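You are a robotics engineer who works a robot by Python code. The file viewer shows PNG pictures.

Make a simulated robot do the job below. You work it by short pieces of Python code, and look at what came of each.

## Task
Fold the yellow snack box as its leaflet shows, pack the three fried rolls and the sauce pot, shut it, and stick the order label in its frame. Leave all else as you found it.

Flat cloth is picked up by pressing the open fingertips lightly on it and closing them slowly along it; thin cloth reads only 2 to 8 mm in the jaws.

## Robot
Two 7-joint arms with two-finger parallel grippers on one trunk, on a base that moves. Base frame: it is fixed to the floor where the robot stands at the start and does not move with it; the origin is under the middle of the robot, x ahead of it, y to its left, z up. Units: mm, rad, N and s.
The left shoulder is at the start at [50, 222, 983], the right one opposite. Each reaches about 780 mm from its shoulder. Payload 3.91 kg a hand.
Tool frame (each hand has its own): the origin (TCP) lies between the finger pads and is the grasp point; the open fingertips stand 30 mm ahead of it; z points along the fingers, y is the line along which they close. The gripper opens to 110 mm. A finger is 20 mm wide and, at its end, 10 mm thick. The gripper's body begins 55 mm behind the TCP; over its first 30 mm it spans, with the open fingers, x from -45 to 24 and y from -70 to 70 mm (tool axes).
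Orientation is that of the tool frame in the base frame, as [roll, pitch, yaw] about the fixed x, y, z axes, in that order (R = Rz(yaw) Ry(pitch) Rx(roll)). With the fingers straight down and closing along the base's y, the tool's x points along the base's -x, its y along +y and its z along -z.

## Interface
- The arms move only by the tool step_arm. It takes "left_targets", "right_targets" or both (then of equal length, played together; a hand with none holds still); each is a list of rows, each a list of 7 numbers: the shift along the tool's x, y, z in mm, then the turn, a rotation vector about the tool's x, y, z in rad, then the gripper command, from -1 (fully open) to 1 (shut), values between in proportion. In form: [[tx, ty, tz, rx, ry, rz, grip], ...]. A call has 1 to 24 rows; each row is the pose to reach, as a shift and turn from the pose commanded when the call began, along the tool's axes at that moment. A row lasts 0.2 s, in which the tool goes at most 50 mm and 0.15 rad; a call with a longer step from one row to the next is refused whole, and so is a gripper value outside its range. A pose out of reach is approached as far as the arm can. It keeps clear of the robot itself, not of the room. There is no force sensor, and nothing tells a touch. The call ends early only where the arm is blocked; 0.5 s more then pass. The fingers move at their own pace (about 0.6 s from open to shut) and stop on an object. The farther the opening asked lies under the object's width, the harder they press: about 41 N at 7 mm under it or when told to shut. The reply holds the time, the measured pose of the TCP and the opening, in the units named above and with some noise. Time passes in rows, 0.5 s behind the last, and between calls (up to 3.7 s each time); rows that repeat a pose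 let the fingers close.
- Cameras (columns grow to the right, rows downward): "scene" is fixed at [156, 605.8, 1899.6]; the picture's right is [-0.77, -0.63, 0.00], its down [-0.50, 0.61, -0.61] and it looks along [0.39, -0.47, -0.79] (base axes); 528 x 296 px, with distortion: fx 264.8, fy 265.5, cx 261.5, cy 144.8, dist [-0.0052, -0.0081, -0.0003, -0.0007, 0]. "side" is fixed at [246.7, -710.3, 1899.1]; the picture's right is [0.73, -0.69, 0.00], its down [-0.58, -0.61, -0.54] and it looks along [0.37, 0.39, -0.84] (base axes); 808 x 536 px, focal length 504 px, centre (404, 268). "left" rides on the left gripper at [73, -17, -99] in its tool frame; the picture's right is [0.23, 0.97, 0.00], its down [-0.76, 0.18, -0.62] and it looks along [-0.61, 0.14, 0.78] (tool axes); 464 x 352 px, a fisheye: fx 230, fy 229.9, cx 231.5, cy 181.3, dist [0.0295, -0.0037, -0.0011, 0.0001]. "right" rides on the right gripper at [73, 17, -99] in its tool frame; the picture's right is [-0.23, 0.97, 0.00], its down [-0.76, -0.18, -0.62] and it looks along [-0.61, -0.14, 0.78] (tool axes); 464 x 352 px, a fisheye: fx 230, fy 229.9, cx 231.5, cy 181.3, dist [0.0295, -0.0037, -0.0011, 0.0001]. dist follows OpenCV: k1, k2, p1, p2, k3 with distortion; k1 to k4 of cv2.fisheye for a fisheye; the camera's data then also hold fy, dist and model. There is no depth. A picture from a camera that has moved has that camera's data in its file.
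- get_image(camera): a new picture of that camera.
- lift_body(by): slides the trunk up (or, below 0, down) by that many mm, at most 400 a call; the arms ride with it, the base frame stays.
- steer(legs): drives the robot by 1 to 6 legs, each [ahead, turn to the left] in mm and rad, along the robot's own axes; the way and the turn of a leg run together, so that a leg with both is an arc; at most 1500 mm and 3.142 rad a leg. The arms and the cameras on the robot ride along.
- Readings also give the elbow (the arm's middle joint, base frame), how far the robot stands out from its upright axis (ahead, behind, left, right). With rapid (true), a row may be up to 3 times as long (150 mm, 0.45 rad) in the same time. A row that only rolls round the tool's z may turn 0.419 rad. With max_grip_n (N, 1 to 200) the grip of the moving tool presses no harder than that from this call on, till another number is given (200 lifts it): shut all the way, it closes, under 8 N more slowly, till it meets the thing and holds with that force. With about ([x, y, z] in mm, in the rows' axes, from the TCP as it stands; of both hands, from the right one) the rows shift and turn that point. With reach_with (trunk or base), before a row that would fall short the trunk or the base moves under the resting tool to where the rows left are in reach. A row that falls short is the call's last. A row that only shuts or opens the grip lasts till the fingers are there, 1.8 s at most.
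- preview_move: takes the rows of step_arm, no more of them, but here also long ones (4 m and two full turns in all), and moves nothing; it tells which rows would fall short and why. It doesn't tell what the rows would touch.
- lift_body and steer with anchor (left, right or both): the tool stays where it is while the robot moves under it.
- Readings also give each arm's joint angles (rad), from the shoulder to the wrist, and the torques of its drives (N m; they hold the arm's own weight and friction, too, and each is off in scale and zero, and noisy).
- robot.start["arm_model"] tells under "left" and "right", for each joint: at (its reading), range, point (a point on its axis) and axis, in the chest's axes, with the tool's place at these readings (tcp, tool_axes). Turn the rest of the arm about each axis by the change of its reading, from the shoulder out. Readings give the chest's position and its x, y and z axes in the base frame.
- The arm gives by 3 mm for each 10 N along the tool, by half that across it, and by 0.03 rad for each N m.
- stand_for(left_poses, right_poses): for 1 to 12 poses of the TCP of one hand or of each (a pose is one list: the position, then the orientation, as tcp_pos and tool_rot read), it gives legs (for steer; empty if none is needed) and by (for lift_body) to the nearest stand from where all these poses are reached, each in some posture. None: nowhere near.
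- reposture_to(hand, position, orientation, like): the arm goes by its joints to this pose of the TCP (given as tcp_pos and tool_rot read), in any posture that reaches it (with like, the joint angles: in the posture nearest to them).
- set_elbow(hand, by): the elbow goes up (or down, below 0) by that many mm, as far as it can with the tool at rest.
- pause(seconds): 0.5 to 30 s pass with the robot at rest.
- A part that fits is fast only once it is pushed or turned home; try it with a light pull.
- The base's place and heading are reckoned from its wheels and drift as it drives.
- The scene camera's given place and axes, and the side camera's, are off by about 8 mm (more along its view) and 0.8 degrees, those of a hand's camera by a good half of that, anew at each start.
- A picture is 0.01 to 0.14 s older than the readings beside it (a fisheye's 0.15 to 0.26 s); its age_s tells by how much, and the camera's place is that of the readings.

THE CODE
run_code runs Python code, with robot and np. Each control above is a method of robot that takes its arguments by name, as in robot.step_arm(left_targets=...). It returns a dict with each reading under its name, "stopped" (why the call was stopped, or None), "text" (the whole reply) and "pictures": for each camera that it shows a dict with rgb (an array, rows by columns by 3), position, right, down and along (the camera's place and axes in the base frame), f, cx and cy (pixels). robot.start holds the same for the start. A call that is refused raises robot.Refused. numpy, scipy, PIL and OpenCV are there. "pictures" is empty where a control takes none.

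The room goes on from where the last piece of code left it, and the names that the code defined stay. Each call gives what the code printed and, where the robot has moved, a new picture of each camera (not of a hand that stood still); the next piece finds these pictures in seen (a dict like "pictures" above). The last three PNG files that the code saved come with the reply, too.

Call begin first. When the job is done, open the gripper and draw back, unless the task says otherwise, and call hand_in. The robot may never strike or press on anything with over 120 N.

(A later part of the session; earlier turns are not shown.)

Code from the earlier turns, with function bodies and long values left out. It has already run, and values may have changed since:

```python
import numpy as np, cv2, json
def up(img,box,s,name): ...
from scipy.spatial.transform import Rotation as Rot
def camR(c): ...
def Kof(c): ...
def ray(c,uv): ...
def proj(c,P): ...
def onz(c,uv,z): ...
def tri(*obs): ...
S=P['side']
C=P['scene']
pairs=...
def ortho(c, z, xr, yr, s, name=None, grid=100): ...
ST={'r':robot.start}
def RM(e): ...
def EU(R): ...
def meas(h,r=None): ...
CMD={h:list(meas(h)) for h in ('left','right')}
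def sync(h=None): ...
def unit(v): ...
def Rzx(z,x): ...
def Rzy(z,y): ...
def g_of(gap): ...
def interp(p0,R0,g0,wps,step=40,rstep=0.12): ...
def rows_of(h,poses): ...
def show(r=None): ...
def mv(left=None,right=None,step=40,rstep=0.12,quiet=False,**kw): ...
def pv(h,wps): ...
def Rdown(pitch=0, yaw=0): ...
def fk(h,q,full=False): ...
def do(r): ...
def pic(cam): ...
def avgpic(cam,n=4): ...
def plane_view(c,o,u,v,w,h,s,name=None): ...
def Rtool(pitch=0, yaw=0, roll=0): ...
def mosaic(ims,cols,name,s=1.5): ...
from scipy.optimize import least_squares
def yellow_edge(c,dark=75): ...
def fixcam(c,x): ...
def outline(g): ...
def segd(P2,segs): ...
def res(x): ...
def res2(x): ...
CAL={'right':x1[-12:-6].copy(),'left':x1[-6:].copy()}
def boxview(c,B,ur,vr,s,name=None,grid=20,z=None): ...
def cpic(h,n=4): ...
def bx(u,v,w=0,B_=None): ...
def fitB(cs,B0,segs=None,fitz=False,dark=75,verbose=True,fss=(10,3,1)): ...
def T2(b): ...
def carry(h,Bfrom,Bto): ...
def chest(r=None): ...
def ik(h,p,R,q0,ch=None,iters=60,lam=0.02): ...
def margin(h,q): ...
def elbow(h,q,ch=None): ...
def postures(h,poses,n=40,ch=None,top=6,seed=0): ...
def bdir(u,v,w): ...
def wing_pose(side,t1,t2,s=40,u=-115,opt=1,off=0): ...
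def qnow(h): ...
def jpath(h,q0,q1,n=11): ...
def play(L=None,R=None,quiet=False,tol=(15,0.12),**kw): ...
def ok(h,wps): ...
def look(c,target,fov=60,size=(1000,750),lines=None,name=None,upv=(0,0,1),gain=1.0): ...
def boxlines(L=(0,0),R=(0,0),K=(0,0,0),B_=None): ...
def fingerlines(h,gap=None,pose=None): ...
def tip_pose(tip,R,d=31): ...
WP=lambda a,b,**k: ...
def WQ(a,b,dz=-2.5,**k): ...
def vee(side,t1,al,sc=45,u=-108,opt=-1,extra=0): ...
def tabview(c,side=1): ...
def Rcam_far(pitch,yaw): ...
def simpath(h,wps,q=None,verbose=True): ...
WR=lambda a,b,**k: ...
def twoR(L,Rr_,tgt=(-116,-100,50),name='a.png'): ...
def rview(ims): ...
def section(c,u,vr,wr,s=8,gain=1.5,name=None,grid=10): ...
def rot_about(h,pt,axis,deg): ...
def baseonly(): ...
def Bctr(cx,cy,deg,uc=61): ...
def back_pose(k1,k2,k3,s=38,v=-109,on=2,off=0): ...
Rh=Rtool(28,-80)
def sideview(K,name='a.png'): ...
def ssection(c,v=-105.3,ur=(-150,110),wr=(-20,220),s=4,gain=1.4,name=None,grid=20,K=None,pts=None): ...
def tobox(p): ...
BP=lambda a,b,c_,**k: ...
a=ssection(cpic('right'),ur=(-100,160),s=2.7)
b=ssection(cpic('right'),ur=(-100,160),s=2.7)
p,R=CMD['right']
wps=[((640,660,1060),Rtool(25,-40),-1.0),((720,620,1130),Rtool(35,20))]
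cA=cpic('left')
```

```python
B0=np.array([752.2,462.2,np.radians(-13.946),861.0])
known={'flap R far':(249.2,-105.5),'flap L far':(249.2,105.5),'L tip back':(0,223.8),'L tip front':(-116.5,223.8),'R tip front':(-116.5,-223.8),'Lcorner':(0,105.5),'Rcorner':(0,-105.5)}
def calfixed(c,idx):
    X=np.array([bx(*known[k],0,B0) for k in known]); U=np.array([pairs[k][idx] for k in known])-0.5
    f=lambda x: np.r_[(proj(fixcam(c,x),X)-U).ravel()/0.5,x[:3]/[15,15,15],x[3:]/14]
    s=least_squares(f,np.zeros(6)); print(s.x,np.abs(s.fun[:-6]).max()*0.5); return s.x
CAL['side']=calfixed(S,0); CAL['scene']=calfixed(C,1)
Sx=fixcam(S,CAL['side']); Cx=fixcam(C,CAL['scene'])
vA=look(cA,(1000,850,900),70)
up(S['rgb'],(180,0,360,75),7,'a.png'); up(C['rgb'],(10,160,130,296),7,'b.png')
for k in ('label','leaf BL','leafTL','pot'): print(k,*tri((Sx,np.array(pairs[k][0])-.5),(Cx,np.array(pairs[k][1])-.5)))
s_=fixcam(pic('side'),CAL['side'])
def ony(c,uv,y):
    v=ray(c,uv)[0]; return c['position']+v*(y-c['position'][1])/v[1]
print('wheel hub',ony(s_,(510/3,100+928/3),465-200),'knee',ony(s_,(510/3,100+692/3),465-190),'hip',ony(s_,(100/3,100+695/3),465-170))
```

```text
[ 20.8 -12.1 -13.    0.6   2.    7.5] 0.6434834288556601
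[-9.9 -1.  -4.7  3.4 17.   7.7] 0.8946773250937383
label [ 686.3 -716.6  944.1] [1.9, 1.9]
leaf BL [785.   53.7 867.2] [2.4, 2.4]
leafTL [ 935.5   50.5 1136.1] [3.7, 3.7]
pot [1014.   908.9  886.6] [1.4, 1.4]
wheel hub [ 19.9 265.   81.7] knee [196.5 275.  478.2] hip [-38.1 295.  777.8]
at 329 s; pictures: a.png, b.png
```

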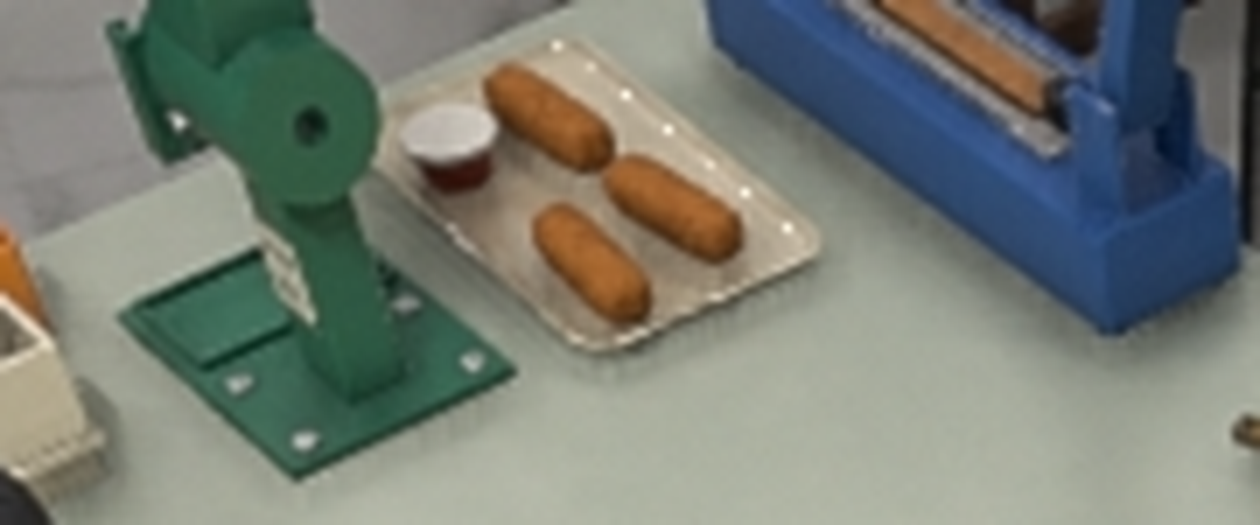

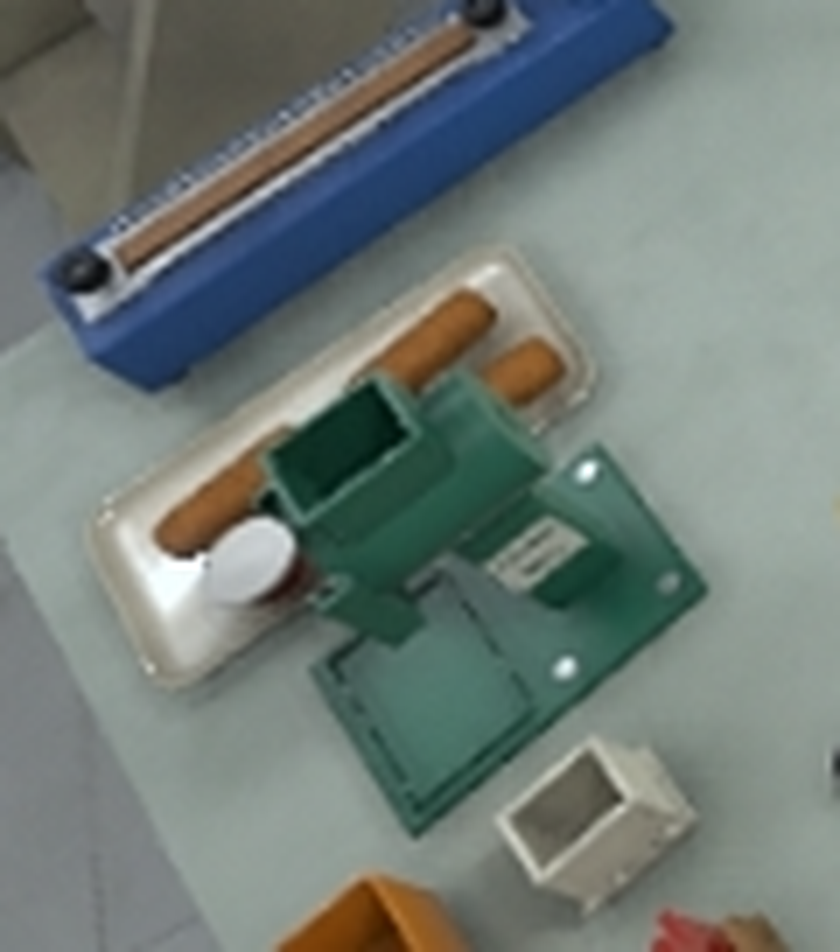

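```python
fs=lambda x,y:(180+x/7-.5,y/7-.5); fc=lambda x,y:(10+x/7-.5,160+y/7-.5)
print('hopper front right',*tri((vA,(440,231)),(Cx,fc(425,428))))
print('hopper back right',*tri((vA,(505,208)),(Cx,fc(385,372))))
print('hopper front left',*tri((vA,(358,210)),(Cx,fc(298,520))))
print('hopper back left',*tri((vA,(420,192)),(Cx,fc(258,455))))
print('drum axis',*tri((vA,(505,338)),(Sx,fs(311,125))))
print('base corners',onz(Sx,[fs(298,478),fs(515,370),fs(120,318)],862))
print('sealer',onz(Sx,[fs(1110,333),fs(715,55)],862),*tri((vA,(852,308)),(Cx,fc(483,10))))
print('rolls side',onz(Sx,[fs(548,222),fs(635,303),fs(622,175),fs(727,243),fs(502,85),fs(597,152)],878))
print('rolls hand',onz(vA,[(543,412),(620,447),(567,383),(645,404)],878))
print('rolls scene',onz(Cx,[fc(175,535),fc(478,308),fc(548,357)],878))
print('pot lid',*tri((Sx,fs(449,132)),(Cx,fc(252,560))))
print('tray',onz(Sx,[fs(595,355),fs(828,245),fs(565,30)],866))
print('white thing top',*tri((vA,(190,505)),(Cx,fc(595,738))))
```

```text
hopper front right [ 858.4  776.3 1067.7] [2.4, 2.4]
hopper back right [ 903.8  774.8 1066.8] [0.1, 0.1]
hopper front left [ 862.6  835.9 1065.9] [2.1, 2.1]
hopper back left [ 908.6  834.9 1065.3] [2.2, 2.2]
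drum axis [ 879.9  757.4 1009.5] [1.4, 1.4]
base corners [[819.6 755.  862. ]
 [942.1 755.3 862. ]
 [823.  922.7 862. ]]
sealer [[1173.1  581.7  862. ]
 [1172.5  911.7  862. ]] [1210.4  648.5  935. ] [3.5, 3.5]
rolls side [[1011.6  822.7  878. ]
 [1004.7  738.   878. ]
 [1061.6  831.   878. ]
 [1066.5  747.9  878. ]
 [1062.1  939.   878. ]
 [1063.9  856.2  878. ]]
rolls hand [[1004.9  812.6  878. ]
 [ 999.2  743.3  878. ]
 [1053.2  821.4  878. ]
 [1062.   755.5  878. ]]
rolls scene [[1067.6  934.7  878. ]
 [1067.9  755.   878. ]
 [1005.7  743.2  878. ]]
pot lid [1013.2  909.7  885.9] [0.2, 0.2]
tray [[ 974.7  733.3  866. ]
 [1111.9  729.1  866. ]
 [1124.5  978.6  866. ]]
white thing top [729.2 813.9 971.6] [0.7, 0.7]
at 329 s; pictures: none, as the robot has not moved
```

```python
print('panel corner',onz(s_,[(47,165),(18,178)],0))
wps=[((480,150,980),Rtool(70,0,0)@Rot.from_euler('z',-90,degrees=True).as_matrix())]
print(np.round(CMD['right'][1],2).tolist())
wps=[((500,150,1000),Rcam_far(70,0)),((480,190,1080),Rcam_far(30,0)),((430,220,1150),Rcam_far(10,0))]
simpath('right',wps); ok('right',wps); mv(right=wps,quiet=True)
wps=[((560,760,1180),Rtool(20,40)),((450,880,1200),Rtool(25,75))]; ok('left',wps); mv(left=wps)
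c=cpic('left'); ortho(c,0,(-400,1700),(600,2300),0.5,'a.png');
```

```text
panel corner [[ 179.3 1888.1    0. ]
 [  35.3 1899.     0. ]]
[[-0.01, 0.0, 1.0], [-0.94, 0.34, -0.01], [-0.34, -0.94, -0.0]]
worst 0.000 margin 0.00 [1.82, 0.99, -1.13, 1.98, 1.83, -2.01, -2.09] [ 276.6    4.3 1187.7]
left [ 450.5  875.2 1202.9] err [ 0.5 -4.8  2.9] rot err 0.008 gap 110.1 q [2.64, 1.05, -2.14, 1.71, 1.65, -2.01, 1.73] elb [198.7, 938.9, 1275.4]
right [ 432.1  218.9 1149. ] err [ 2.1 -1.1 -1. ] rot err 0.002 gap 59.9 q [1.81, 0.99, -1.13, 1.98, 1.83, -2.0, -2.09] elb [275.8, 5.1, 1185.9]
t 338.0 base [61.0, 465.3, -0.005] chest [58.7, 466.1, 1136.4] stopped None
at 338 s; pictures: scene, right, left, side, a.png
```

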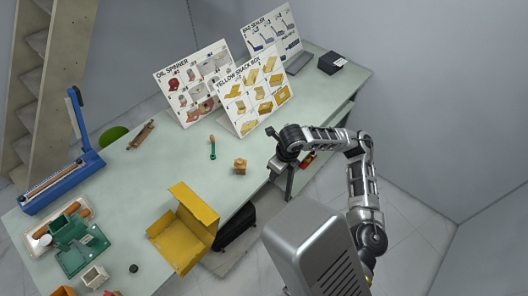

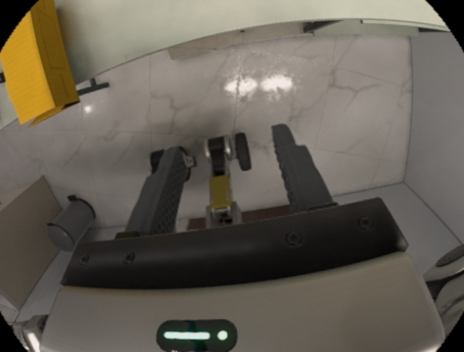

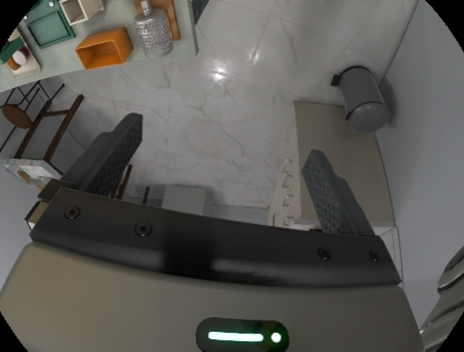

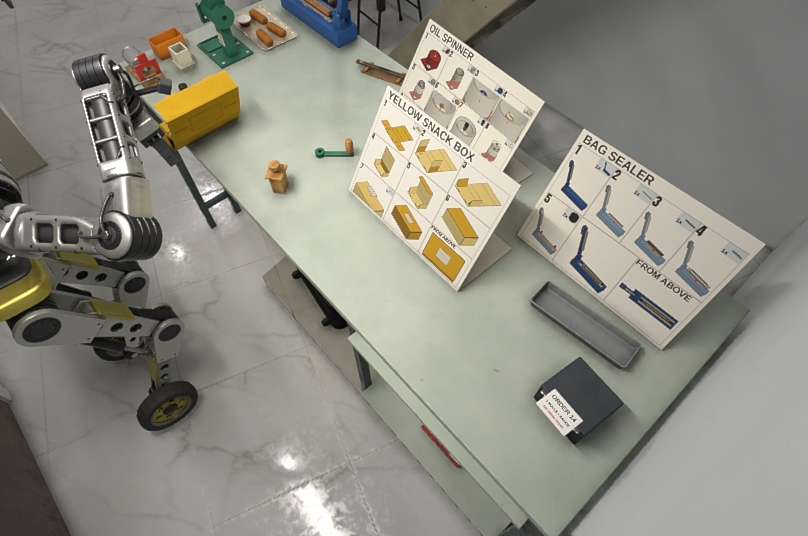

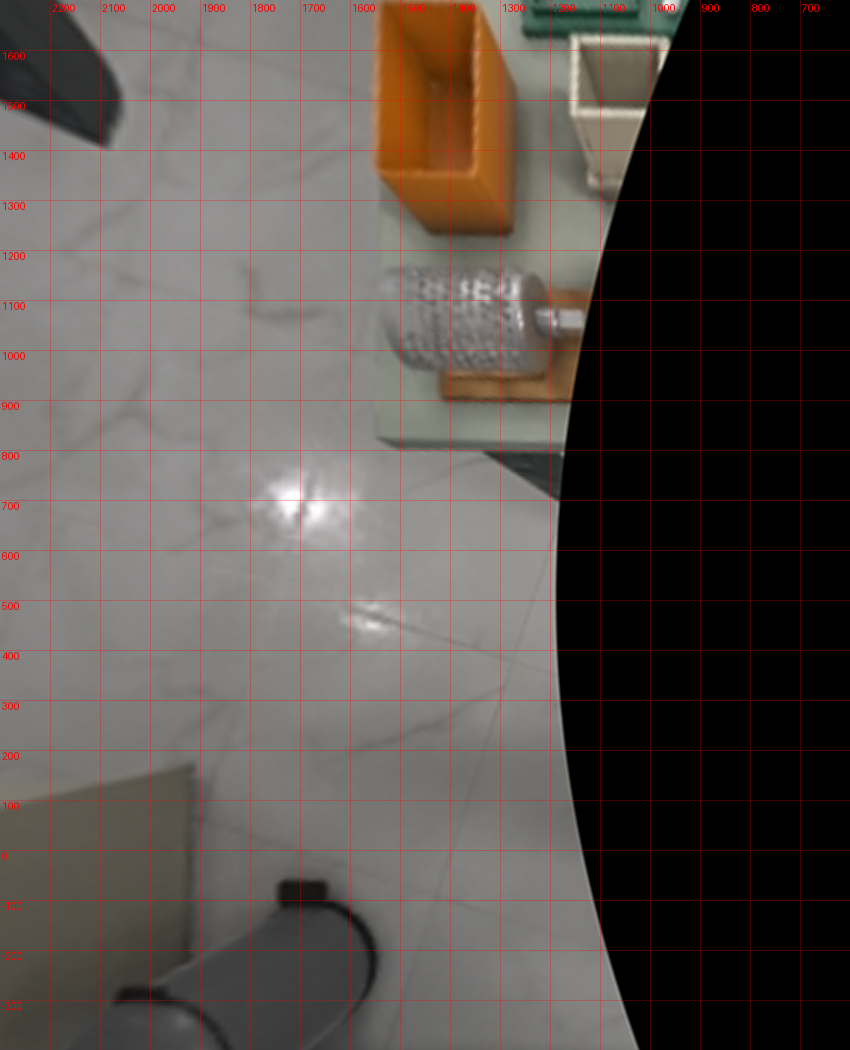

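```python
wps=[((460,720,1150),Rtool(20,0))]; ok('left',wps); mv(left=wps,quiet=True)
do(robot.lift_body(by=90)); print(ST['r']['stands out'])
r=robot.steer(legs=[[40,0],[0,np.radians(86)],[880,0]]); do(r)
```

```text
left [ 461.6  719.2 1240.9] err [0. 0. 0.] rot err 0.000 gap 110.1 q [2.48, 1.04, -1.95, 2.01, 1.86, -1.57, 0.92] elb [218.2, 931.9, 1350.0]
right [ 432.   218.4 1237.8] err [0. 0. 0.] rot err 0.000 gap 59.9 q [1.8, 0.98, -1.12, 1.98, 1.82, -2.01, -2.09] elb [279.1, 6.1, 1275.0]
t 343.1 base [61.0, 465.4, -0.005] chest [58.1, 465.0, 1225.8] stopped None
[454.0, 293.0, 539.0, 530.0]
left [ -43.7 1776.2 1241.5] err [0. 0. 0.] rot err 0.000 gap 110.1 q [2.48, 1.04, -1.95, 2.01, 1.86, -1.57, 0.92] elb [-279.3, 1554.9, 1350.9]
right [ 452.4 1707.6 1239.7] err [0. 0. 0.] rot err 0.000 gap 59.9 q [1.8, 0.98, -1.12, 1.98, 1.82, -2.02, -2.09] elb [655.4, 1542.0, 1276.7]
t 352.0 base [176.2, 1351.5, 1.485] chest [177.1, 1355.6, 1225.7] stopped None
at 352 s; pictures: scene, right, left, side
```

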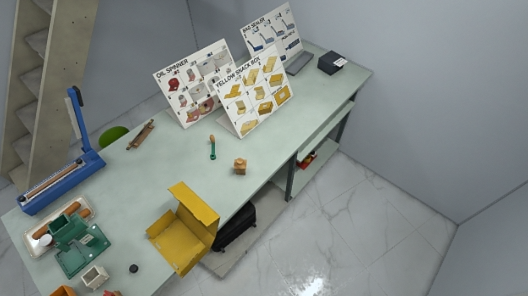

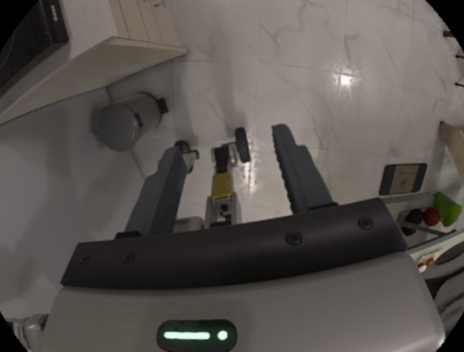

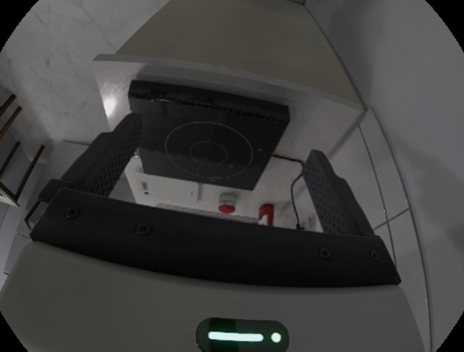

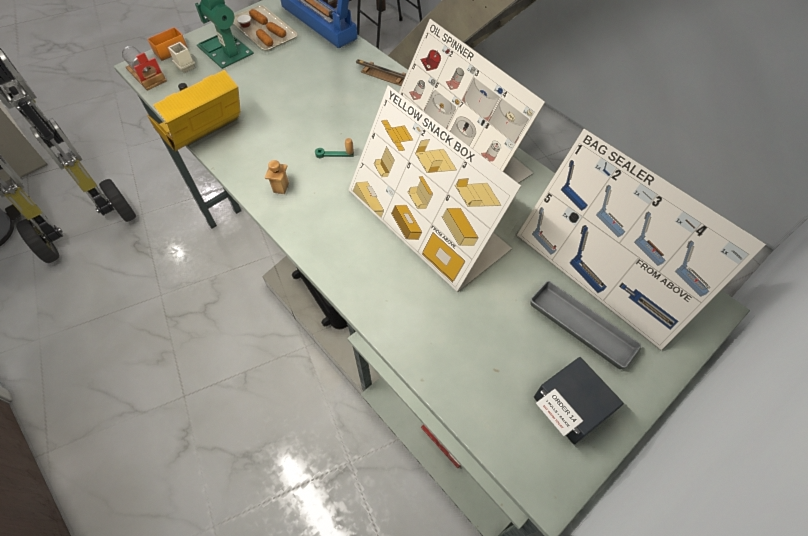

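```python
r=robot.steer(legs=[[-90,0],[0,np.radians(12)-1.485],[400,0]]); do(r)
h=r['robot x, y, heading'][2]
r=robot.steer(legs=[[0,np.radians(-97)-h]]); do(r); print(r['stands out'])
c=cpic('left'); ortho(c,858,(400,1400),(400,1300),1.2,'a.png');
```

```text
left [ 887.3 1707.6 1241.1] err [0. 0. 0.] rot err 0.000 gap 110.1 q [2.48, 1.04, -1.95, 2.01, 1.86, -1.57, 0.92] elb [598.5, 1857.9, 1351.8]
right [ 983.7 1218.1 1239.1] err [0. 0. 0.] rot err 0.000 gap 59.9 q [1.8, 0.98, -1.11, 1.98, 1.82, -2.02, -2.09] elb [890.7, 971.5, 1273.7]
t 358.6 base [561.8, 1363.2, 0.244] chest [560.5, 1361.7, 1225.4] stopped None
left [ 782.3  940.1 1241.3] err [0. 0. 0.] rot err 0.000 gap 110.1 q [2.48, 1.04, -1.95, 2.01, 1.86, -1.57, 0.92] elb [1019.3, 1165.7, 1353.0]
right [ 286.9 1008.3 1239.5] err [0. 0. 0.] rot err 0.000 gap 59.9 q [1.8, 0.98, -1.11, 1.98, 1.82, -2.02, -2.09] elb [86.4, 1175.4, 1274.2]
t 363.6 base [563.0, 1360.7, -1.655] chest [560.5, 1361.7, 1225.5] stopped None
[454.0, 293.0, 538.0, 529.0]
at 364 s; pictures: scene, right, left, side, a.png
```

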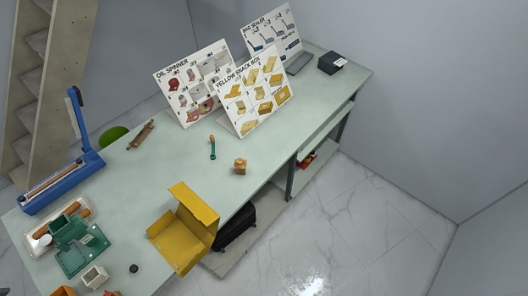

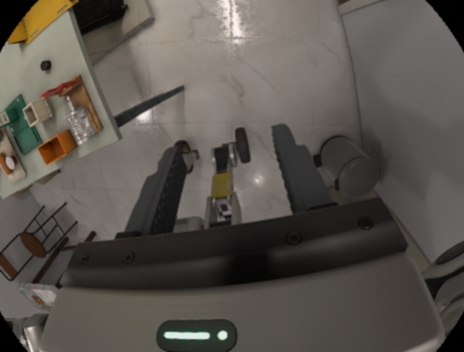

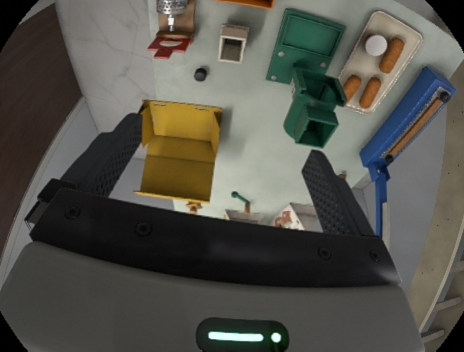

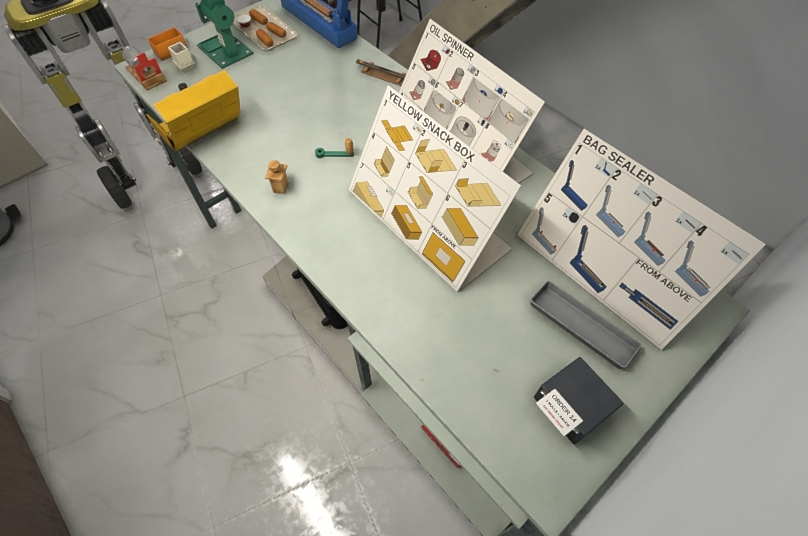

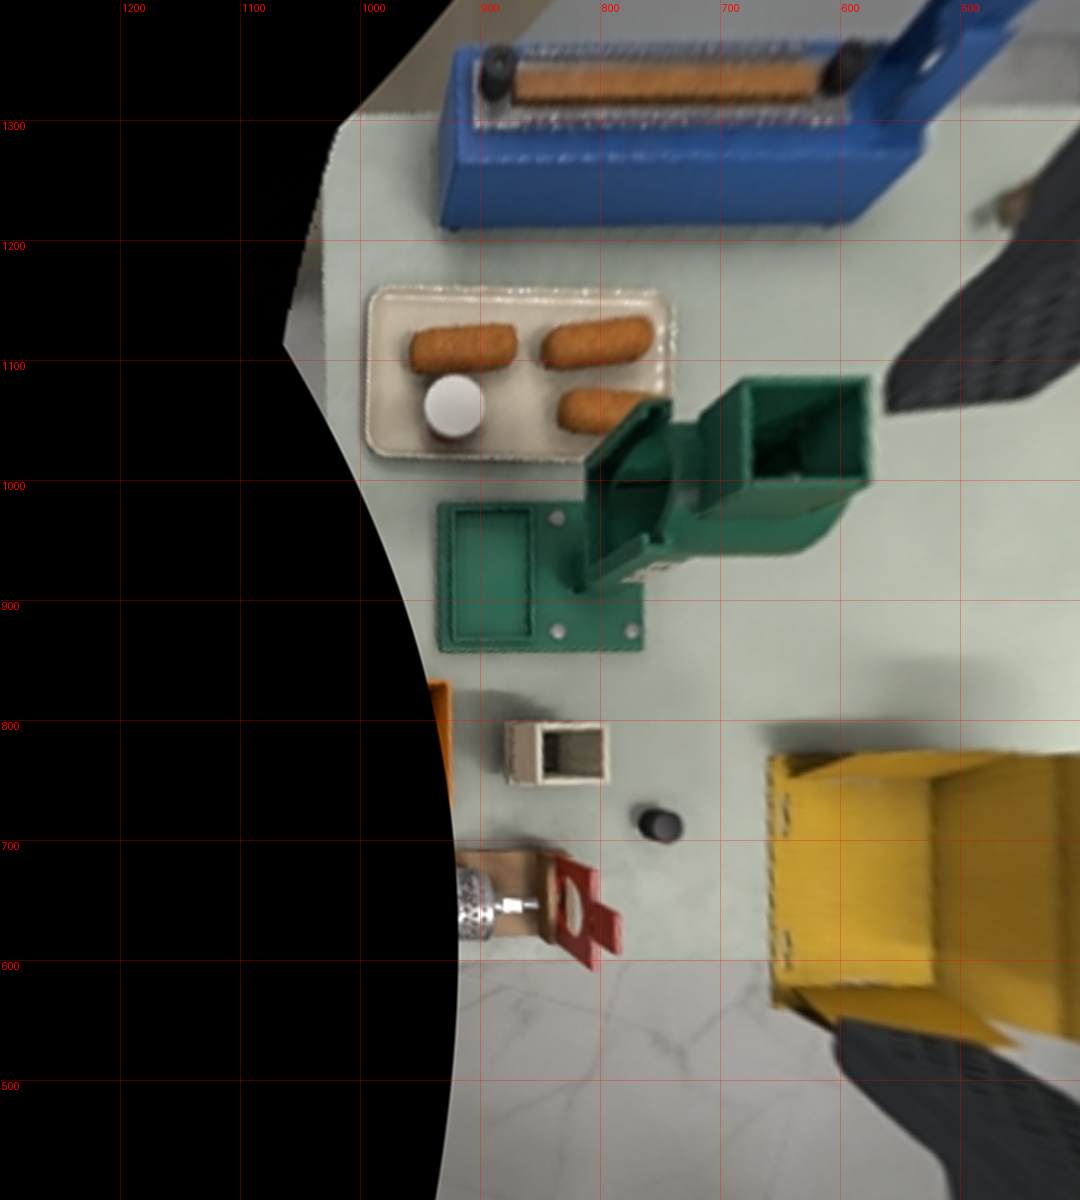

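```python
do(robot.steer(legs=[[125,0]]))
wps=[((1000,900,1200),Rtool(15,-90)),((1090,870,1060),Rtool(15,-90))]; ok('left',wps); mv(left=wps+[(None,None,None,2)])
t1=cpic('left')
wps=[((1095,880,1030),Rtool(0,-90,-10))]; ok('left',wps); mv(left=wps+[(None,None,None,2)])
t2=cpic('left')
mosaic([np.array(ortho(t,878,(950,1250),(700,1030),2.2,None,50)) for t in (t1,t2)],2,'a.png',1)
```

```text
left [ 777.5  873.  1241.5] err [0. 0. 0.] rot err 0.000 gap 110.1 q [2.48, 1.04, -1.95, 2.01, 1.86, -1.57, 0.92] elb [1010.7, 1102.8, 1351.9]
right [ 282.6  941.4 1239.6] err [0. 0. 0.] rot err 0.000 gap 59.9 q [1.8, 0.98, -1.11, 1.98, 1.82, -2.02, -2.09] elb [80.3, 1106.5, 1276.8]
t 367.6 base [554.2, 1297.4, -1.653] chest [557.1, 1293.9, 1226.0] stopped stopped in leg 1: the robot was blocked (the scanner: something stands in the base's way); the commanded pose is now the measured one
left [1090.5  870.2 1058.5] err [ 0.5  0.2 -1.5] rot err 0.005 gap 110.1 q [2.2, 1.66, -2.06, 1.57, 1.51, -1.44, 0.0] elb [1071.5, 1205.3, 1202.0]
right [ 282.5  941.5 1239.6] err [-0.1  0.1  0. ] rot err 0.000 gap 59.9 q [1.82, 0.97, -1.11, 1.96, 1.83, -2.03, -2.09] elb [79.7, 1109.5, 1271.6]
t 370.2 base [554.2, 1297.4, -1.653] chest [555.4, 1294.5, 1218.6] stopped None
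left [1094.9  880.  1030.6] err [-0.1  0.   0.6] rot err 0.006 gap 110.1 q [2.09, 1.49, -2.15, 1.26, 1.81, -1.55, -0.17] elb [1065.2, 1158.7, 1230.6]
right [ 282.6  941.6 1239.6] err [0.  0.2 0. ] rot err 0.000 gap 59.9 q [1.83, 0.98, -1.14, 1.97, 1.84, -2.01, -2.09] elb [80.1, 1111.6, 1278.0]
t 371.4 base [554.2, 1297.4, -1.653] chest [556.2, 1294.6, 1220.5] stopped None
at 371 s; pictures: scene, right, left, side, a.png
```

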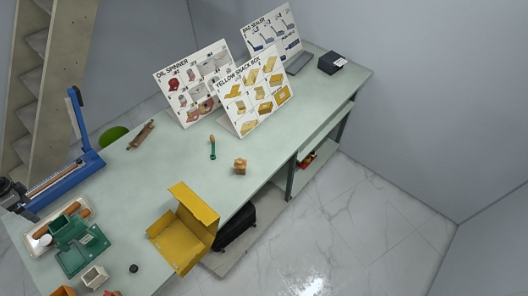

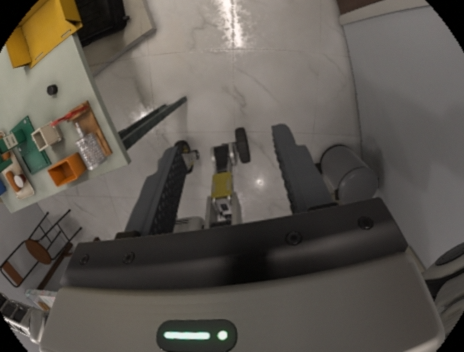

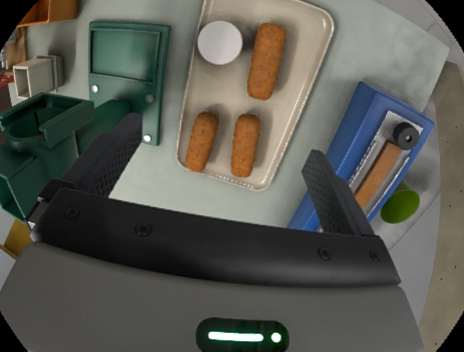

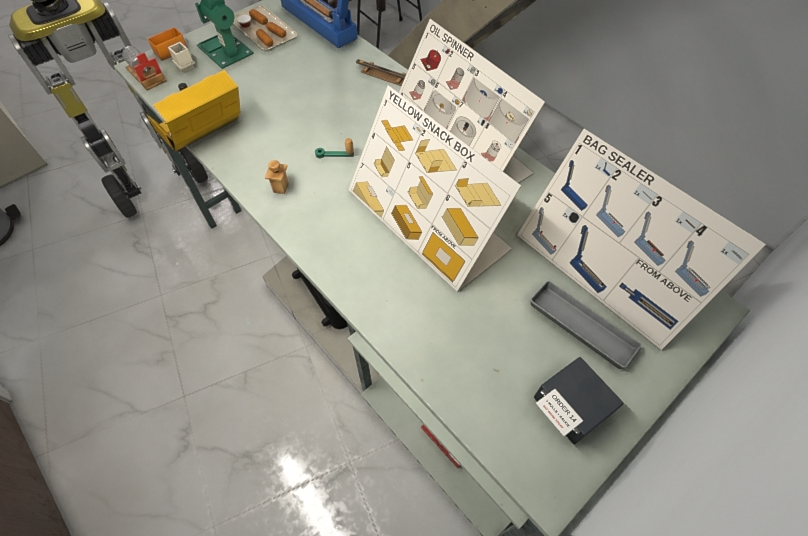

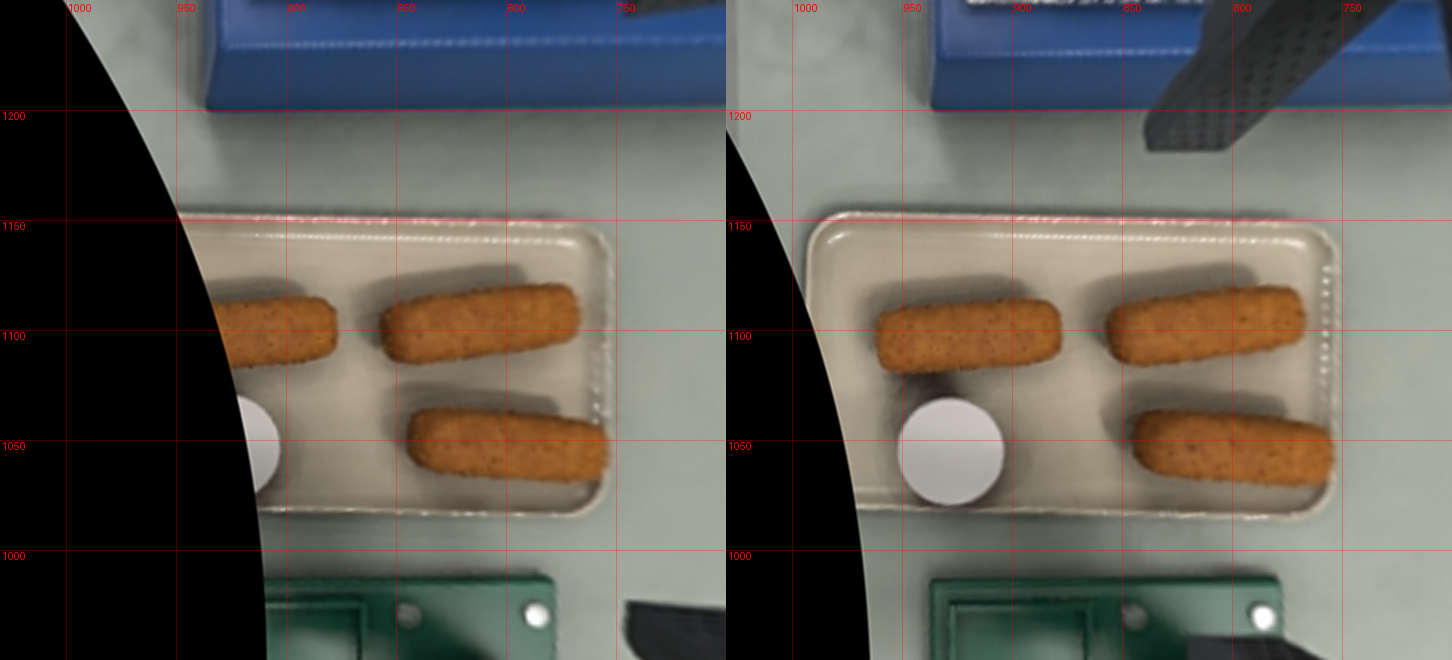

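```python
do(robot.lift_body(by=-60))
wps=[((1090,890,1010),Rtool(30,-92)),((1075,900,975),Rtool(35,-95))]; ok('left',wps); mv(left=wps+[(None,None,None,2)])
t3=cpic('left')
w2=look(t2,(1020,850,900),100,size=(750,750),upv=(0,-1,0)); w3=look(t3,(1020,850,900),100,size=(750,750))
mosaic([w2['rgb'],w3['rgb']],2,'a.png',1)
```

```text
left [1096.3  880.2  971.4] err [0. 0. 0.] rot err 0.000 gap 110.1 q [2.04, 1.49, -2.1, 1.26, 1.8, -1.55, -0.16] elb [1063.4, 1164.1, 1170.3]
right [ 283.1  942.7 1181.3] err [0. 0. 0.] rot err 0.000 gap 59.9 q [1.84, 0.98, -1.14, 1.96, 1.84, -2.01, -2.09] elb [80.4, 1112.6, 1215.2]
t 372.7 base [554.2, 1297.4, -1.653] chest [556.2, 1294.0, 1159.8] stopped None
left [1072.6  897.9  975.4] err [-2.4 -2.1  0.4] rot err 0.008 gap 110.1 q [2.2, 2.02, -2.04, 1.87, 1.42, -1.14, -0.12] elb [1055.6, 1288.0, 1088.3]
right [ 282.6  941.2 1179.3] err [-0.5 -1.5 -2. ] rot err 0.000 gap 59.9 q [1.84, 0.98, -1.14, 1.96, 1.84, -2.01, -2.09] elb [80.4, 1112.6, 1215.2]
t 374.5 base [554.2, 1297.4, -1.653] chest [556.2, 1295.8, 1160.3] stopped None
at 375 s; pictures: scene, right, left, side, a.png
```

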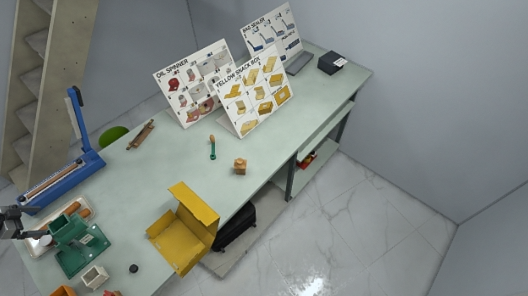

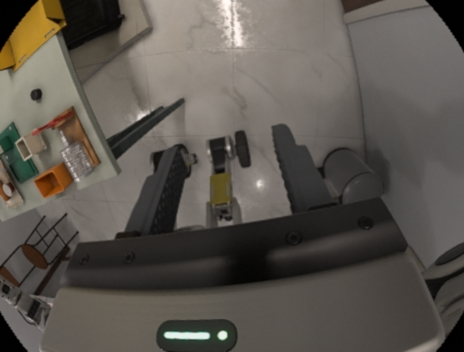

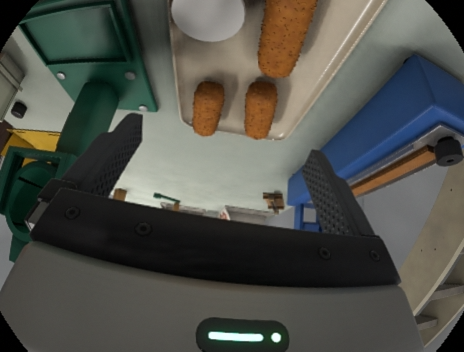

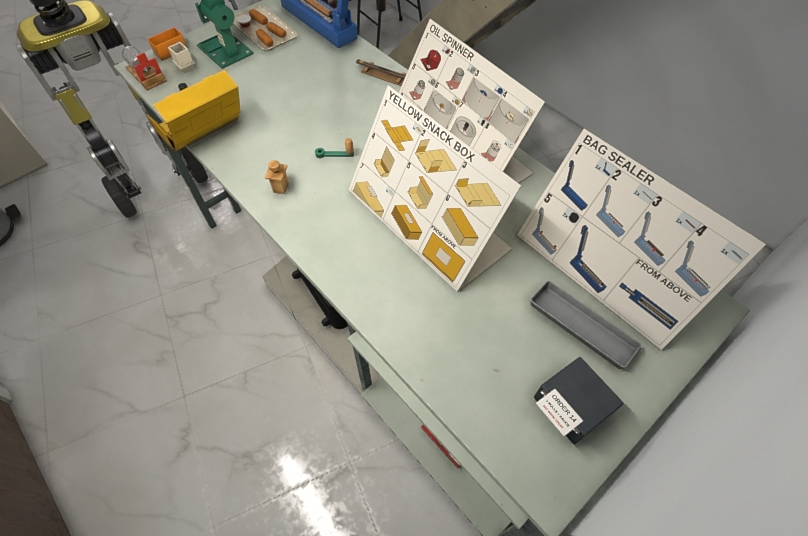

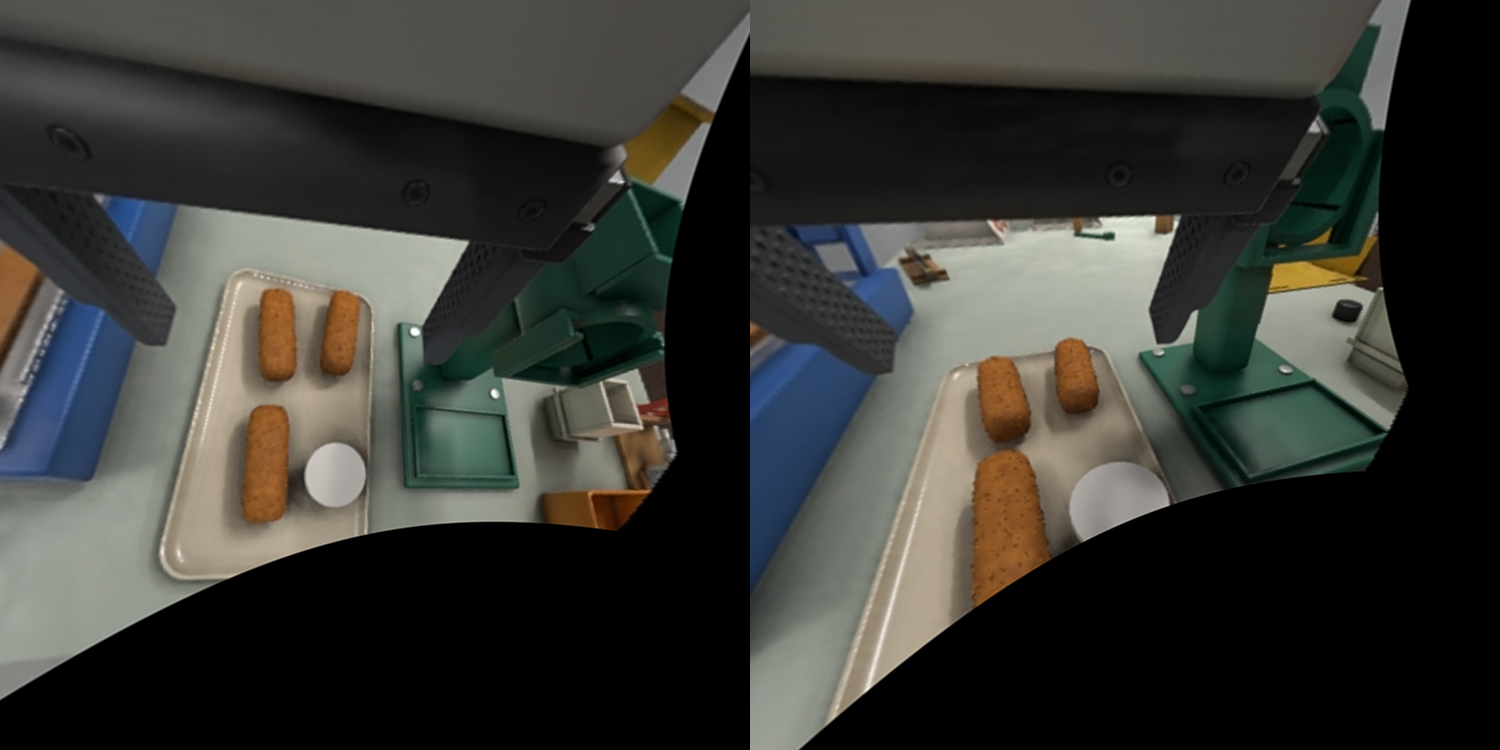

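```python
def blobs(c,kind):
    big=cv2.resize(c['rgb'].astype(np.float32),None,fx=4,fy=4,interpolation=cv2.INTER_CUBIC); R_,G_,B_=big[...,0],big[...,1],big[...,2]
    if kind=='roll': m=((R_-B_)/(R_+5)>0.5)&(G_<0.7*R_)&(R_>40)
    else: m=(B_/(R_+1)>0.95)&(B_/(G_+1)>0.975)&(B_>120)
    m=cv2.morphologyEx(m.astype(np.uint8),cv2.MORPH_OPEN,np.ones((7,7),np.uint8))
    return [(k[:,0].astype(float)+.5)/4-.5 for k in cv2.findContours(m,cv2.RETR_EXTERNAL,cv2.CHAIN_APPROX_NONE)[0] if len(k)>120]
def pick_blob(c,kind,P_):
    uv=proj(c,P_)[0]
    for b in blobs(c,kind):
        if cv2.pointPolygonTest(b.astype(np.float32),tuple(map(float,uv)),False)>=0:
            b=b[::6]; return b[b[:,1]>3]
def fitpot(cs,x0):
    rs=[(c,ray(c,b)) for c in cs for b in [pick_blob(c,'pot',x0[:3])] if b is not None]
    def f(x):
        return np.concatenate([np.linalg.norm((c['position']+v*((x[2]-c['position'][2])/v[:,2])[:,None])[:,:2]-x[:2],axis=1)-x[3] for c,v in rs])
    s=least_squares(f,x0,loss='cauchy',f_scale=.7); print('pot',s.x,len(rs),'%.2f'%np.median(abs(s.fun))); return s.x
def fitroll(cs,x0):
    # rounded bar: box of half sizes (a,b,h) minus rounding 10
    rs=[(c,ray(c,b)) for c in cs for b in [pick_blob(c,'roll',x0[:3])] if b is not None]
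    ts=np.linspace(-45,45,61)
    def f(x):
        Rz=Rot.from_euler('z',x[3],degrees=True).as_matrix(); out=[]
        for c,v in rs:
            t0=v@(x[:3]-c['position']); Pp=c['position']+(t0[:,None]+ts)[...,None]*v[:,None]
            q=np.abs((Pp-x[:3])@Rz)-(x[4:7]-11); d=np.linalg.norm(np.maximum(q,0),axis=2)+np.minimum(q.max(2),0)-11
            out.append(d.min(1))
        return np.r_[np.concatenate(out),(x[6]-x[5])*1.0]
    s=least_squares(f,x0,loss='cauchy',f_scale=1); print('roll',s.x,len(rs),'%.2f'%np.median(abs(s.fun))); return s.x
POT=fitpot([t1,t2,t3],np.array([1045,928,885,23.]))
RL=[fitroll([t1,t2,t3],np.array(x,float)) for x in ([1047,803,875,-93.5,43,15,14],[1102,813,875,-83,43,15,14],[1098,915,875,-86,43,15,14])]
print('spout',*tri((w2,(495,378)),(w3,(1240-750,265))),*tri((w2,(575,386)),(w3,(1360-750,256))))
print('bolt',*tri((w2,(417,385)),(w3,(1188-750,390))))
```

```text
Traceback (most recent call last):
  File "code77", line 30, in <module>
    POT=fitpot([t1,t2,t3],np.array([1045,928,885,23.]))
  File "code77", line 17, in fitpot
    s=least_squares(f,x0,loss='cauchy',f_scale=.7); print('pot',s.x,len(rs),'%.2f'%np.median(abs(s.fun))); return s.x
  File "code77", line 16, in f
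    return np.concatenate([np.linalg.norm((c['position']+v*((x[2]-c['position'][2])/v[:,2])[:,None])[:,:2]-x[:2],axis=1)-x[3] for c,v in rs])
           ~~~~~~~~~~~~~~^^^^^^^^^^^^^^^^^^^^^^^^^^^^^^^^^^^^^^^^^^^^^^^^^^^^^^^^^^^^^^^^^^^^^^^^^^^^^^^^^^^^^^^^^^^^^^^^^^^^^^^^^^^^^^^^^^^^
ValueError: need at least one array to concatenate
at 375 s; pictures: none, as the robot has not moved
```

```python
for t in (t1,t2,t3):
    uv=proj(t,[[1048,915,885],[1075,865,860]]).astype(int); print(uv.tolist(),[t['rgb'][max(v,0),u].tolist() for u,v in uv])
def blobs(c,kind):
    big=cv2.resize(c['rgb'].astype(np.float32),None,fx=4,fy=4,interpolation=cv2.INTER_CUBIC); R_,G_,B_=big[...,0],big[...,1],big[...,2]
    if kind=='roll': m=((R_-B_)/(R_+5)>0.5)&(G_<0.7*R_)&(R_>40)
    else: m=(B_/(R_+1)>0.9)&(B_/(G_+1)>0.93)&(B_>110)
    m=cv2.morphologyEx(m.astype(np.uint8),cv2.MORPH_OPEN,np.ones((7,7),np.uint8))
    return [(k[:,0].astype(float)+.5)/4-.5 for k in cv2.findContours(m,cv2.RETR_EXTERNAL,cv2.CHAIN_APPROX_NONE)[0] if len(k)>120]
try: POT=fitpot([t1,t2,t3],np.array([1047,922,885,23.]))
except Exception as e: print(e)
RL=[fitroll([t1,t2,t3],np.array(x,float)) for x in ([1047,803,875,-93.5,43,15,14],[1102,813,875,-83,43,15,14],[1098,915,875,-86,43,15,14])]
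print('spout',*tri((w2,(495,378)),(w3,(1240-750,265))),*tri((w2,(575,386)),(w3,(1360-750,256))))
print('bolt',*tri((w2,(417,385)),(w3,(1188-750,390))))
```

```text
[[206, 3], [224, 43]] [[170, 166, 160], [175, 162, 142]]
[[217, 55], [235, 98]] [[182, 177, 172], [181, 167, 147]]
[[207, 29], [241, 62]] [[150, 146, 142], [164, 150, 130]]
pot [1047.   929.   886.3   23.1] 2 0.18
roll [1047.2  799.6  875.2  -94.6   42.2   14.3   12.4] 3 0.47
roll [1102.8  811.9  874.6  -82.7   42.    14.3   13. ] 3 0.44
roll [1097.7  920.4  876.9  -85.2   41.3   14.4   13.8] 3 0.33
spout [962.7 872.1 972.7] [2.1, 2.1] [881.1 868.  968.8] [1.5, 1.5]
bolt [965.7 841.2 869.2] [0.4, 0.4]
at 375 s; pictures: none, as the robot has not moved
```

```python
print('rim',*tri((w2,(237,273)),(w3,(953-750,370))),*tri((w2,(368,298)),(w3,(1104-750,350))))
wps=[((1075,900,1160),Rtool(30,-93)),((900,780,1170),Rtool(30,-93)),((700,700,1100),Rtool(25,-93)),((665,660,1030),Rtool(20,-91))]
ok('left',wps); mv(left=wps+[(None,None,None,2)])
cb=cpic('left')
SEG3=np.array([s_ for s_ in baseonly() if max(s_[0][0],s_[1][0])<-100])
B=np.array([661,529,np.radians(-90),861.]); 
boxview(cb,B,(-160,40),(-140,140),4,'a.png');
```

```text
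rim [1145.5  749.9  865.2] [0.5, 0.5] [1010.3  738.9  855.1] [2.2, 2.2]
left [ 665.5  659.6 1028.3] err [ 0.5 -0.4 -1.7] rot err 0.006 gap 110.1 q [1.79, 0.41, -1.81, 1.12, 1.57, -1.28, 0.79] elb [851.3, 945.0, 1212.4]
right [ 282.7  941.4 1179.5] err [-0.4 -1.3 -1.8] rot err 0.000 gap 59.9 q [1.84, 0.98, -1.14, 1.96, 1.84, -2.01, -2.09] elb [81.0, 1110.0, 1214.4]
t 379.1 base [554.2, 1297.4, -1.653] chest [556.4, 1294.5, 1157.8] stopped None
at 379 s; pictures: scene, left, side, a.png
```

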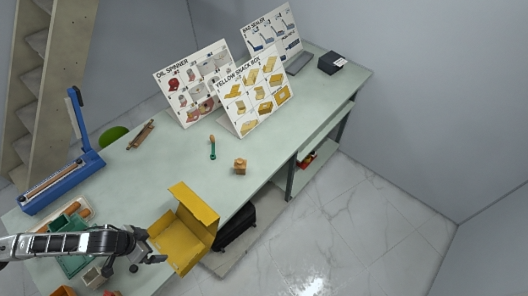

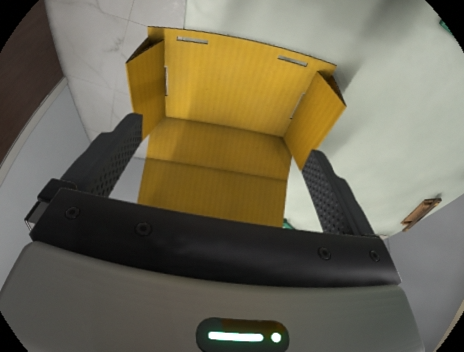

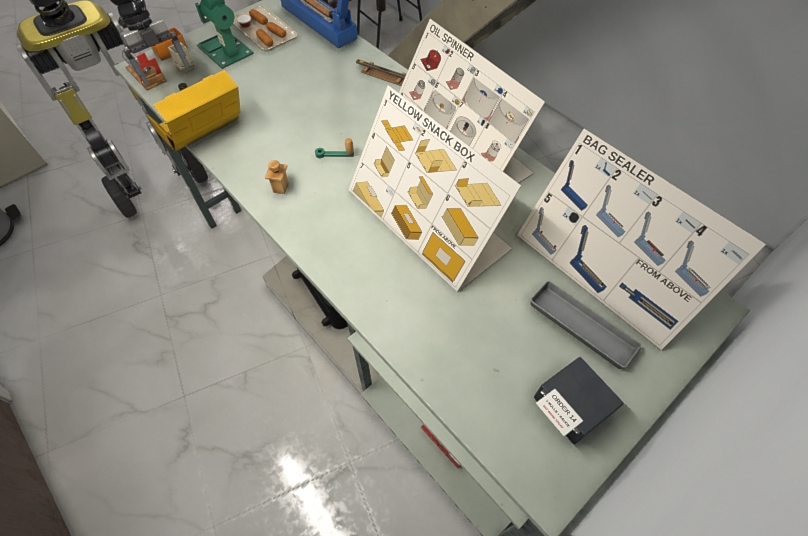

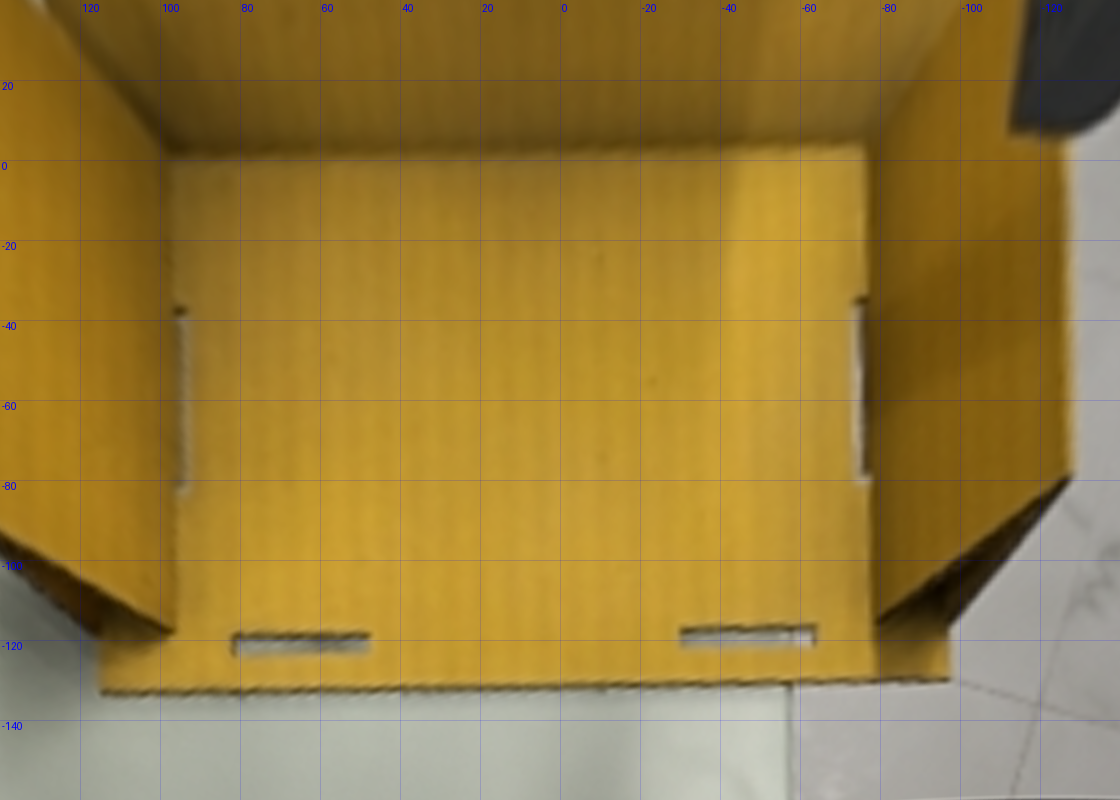

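```python
B=np.array([670.3,529.7,np.radians(-89.2),861.])
PIT=33
def corner_pose(pt,yaw,zc,back=3.3,roll=0,pit=None):
    R=Rtool(PIT if pit is None else pit,yaw,roll); hd=np.array([np.cos(np.radians(yaw)),np.sin(np.radians(yaw)),0])
    cn=np.r_[pt[:2],zc]-hd*back
    return cn-10*R[:,0]-31*R[:,2],R
def upz(w,dz): return w[0]+[0,0,dz],w[1]
for v in (58,-48):
    w=corner_pose(bx(-56,v),-89.2,866); pv('left',[upz(w,100),w])
w=corner_pose(RL[1],RL[1][3],866)
wps=[((700,700,1130),Rtool(30,-90),g_of(38)),((900,780,1170),Rtool(30,-90)),((1100,830,1150),w[1]),upz(w,50)]
ok('left',wps+[w]); mv(left=wps+[(None,None,None,2)])
c=cpic('left'); rr=fitroll([c,t1,t2,t3],RL[1])
look(c,RL[1][:3],80,lines=fingerlines('left',pose=w),name='a.png');
```

```text
every row is in reach
every row is in reach
left [1100.   823.8  945.8] err [-1.3  0.2 -1.6] rot err 0.008 gap 37.9 q [1.82, 1.67, -1.96, 1.6, 1.44, -0.88, 0.19] elb [1071.5, 1211.7, 1145.2]
right [ 282.6  941.2 1179.3] err [-0.5 -1.5 -2. ] rot err 0.000 gap 59.9 q [1.85, 0.97, -1.14, 1.95, 1.84, -2.02, -2.09] elb [82.5, 1109.5, 1213.4]
t 383.9 base [554.2, 1297.4, -1.653] chest [556.2, 1293.8, 1154.8] stopped None
roll [1102.5  811.5  874.5  -82.8   42.    14.4   13.2] 4 0.42
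at 384 s; pictures: scene, left, side, a.png
```

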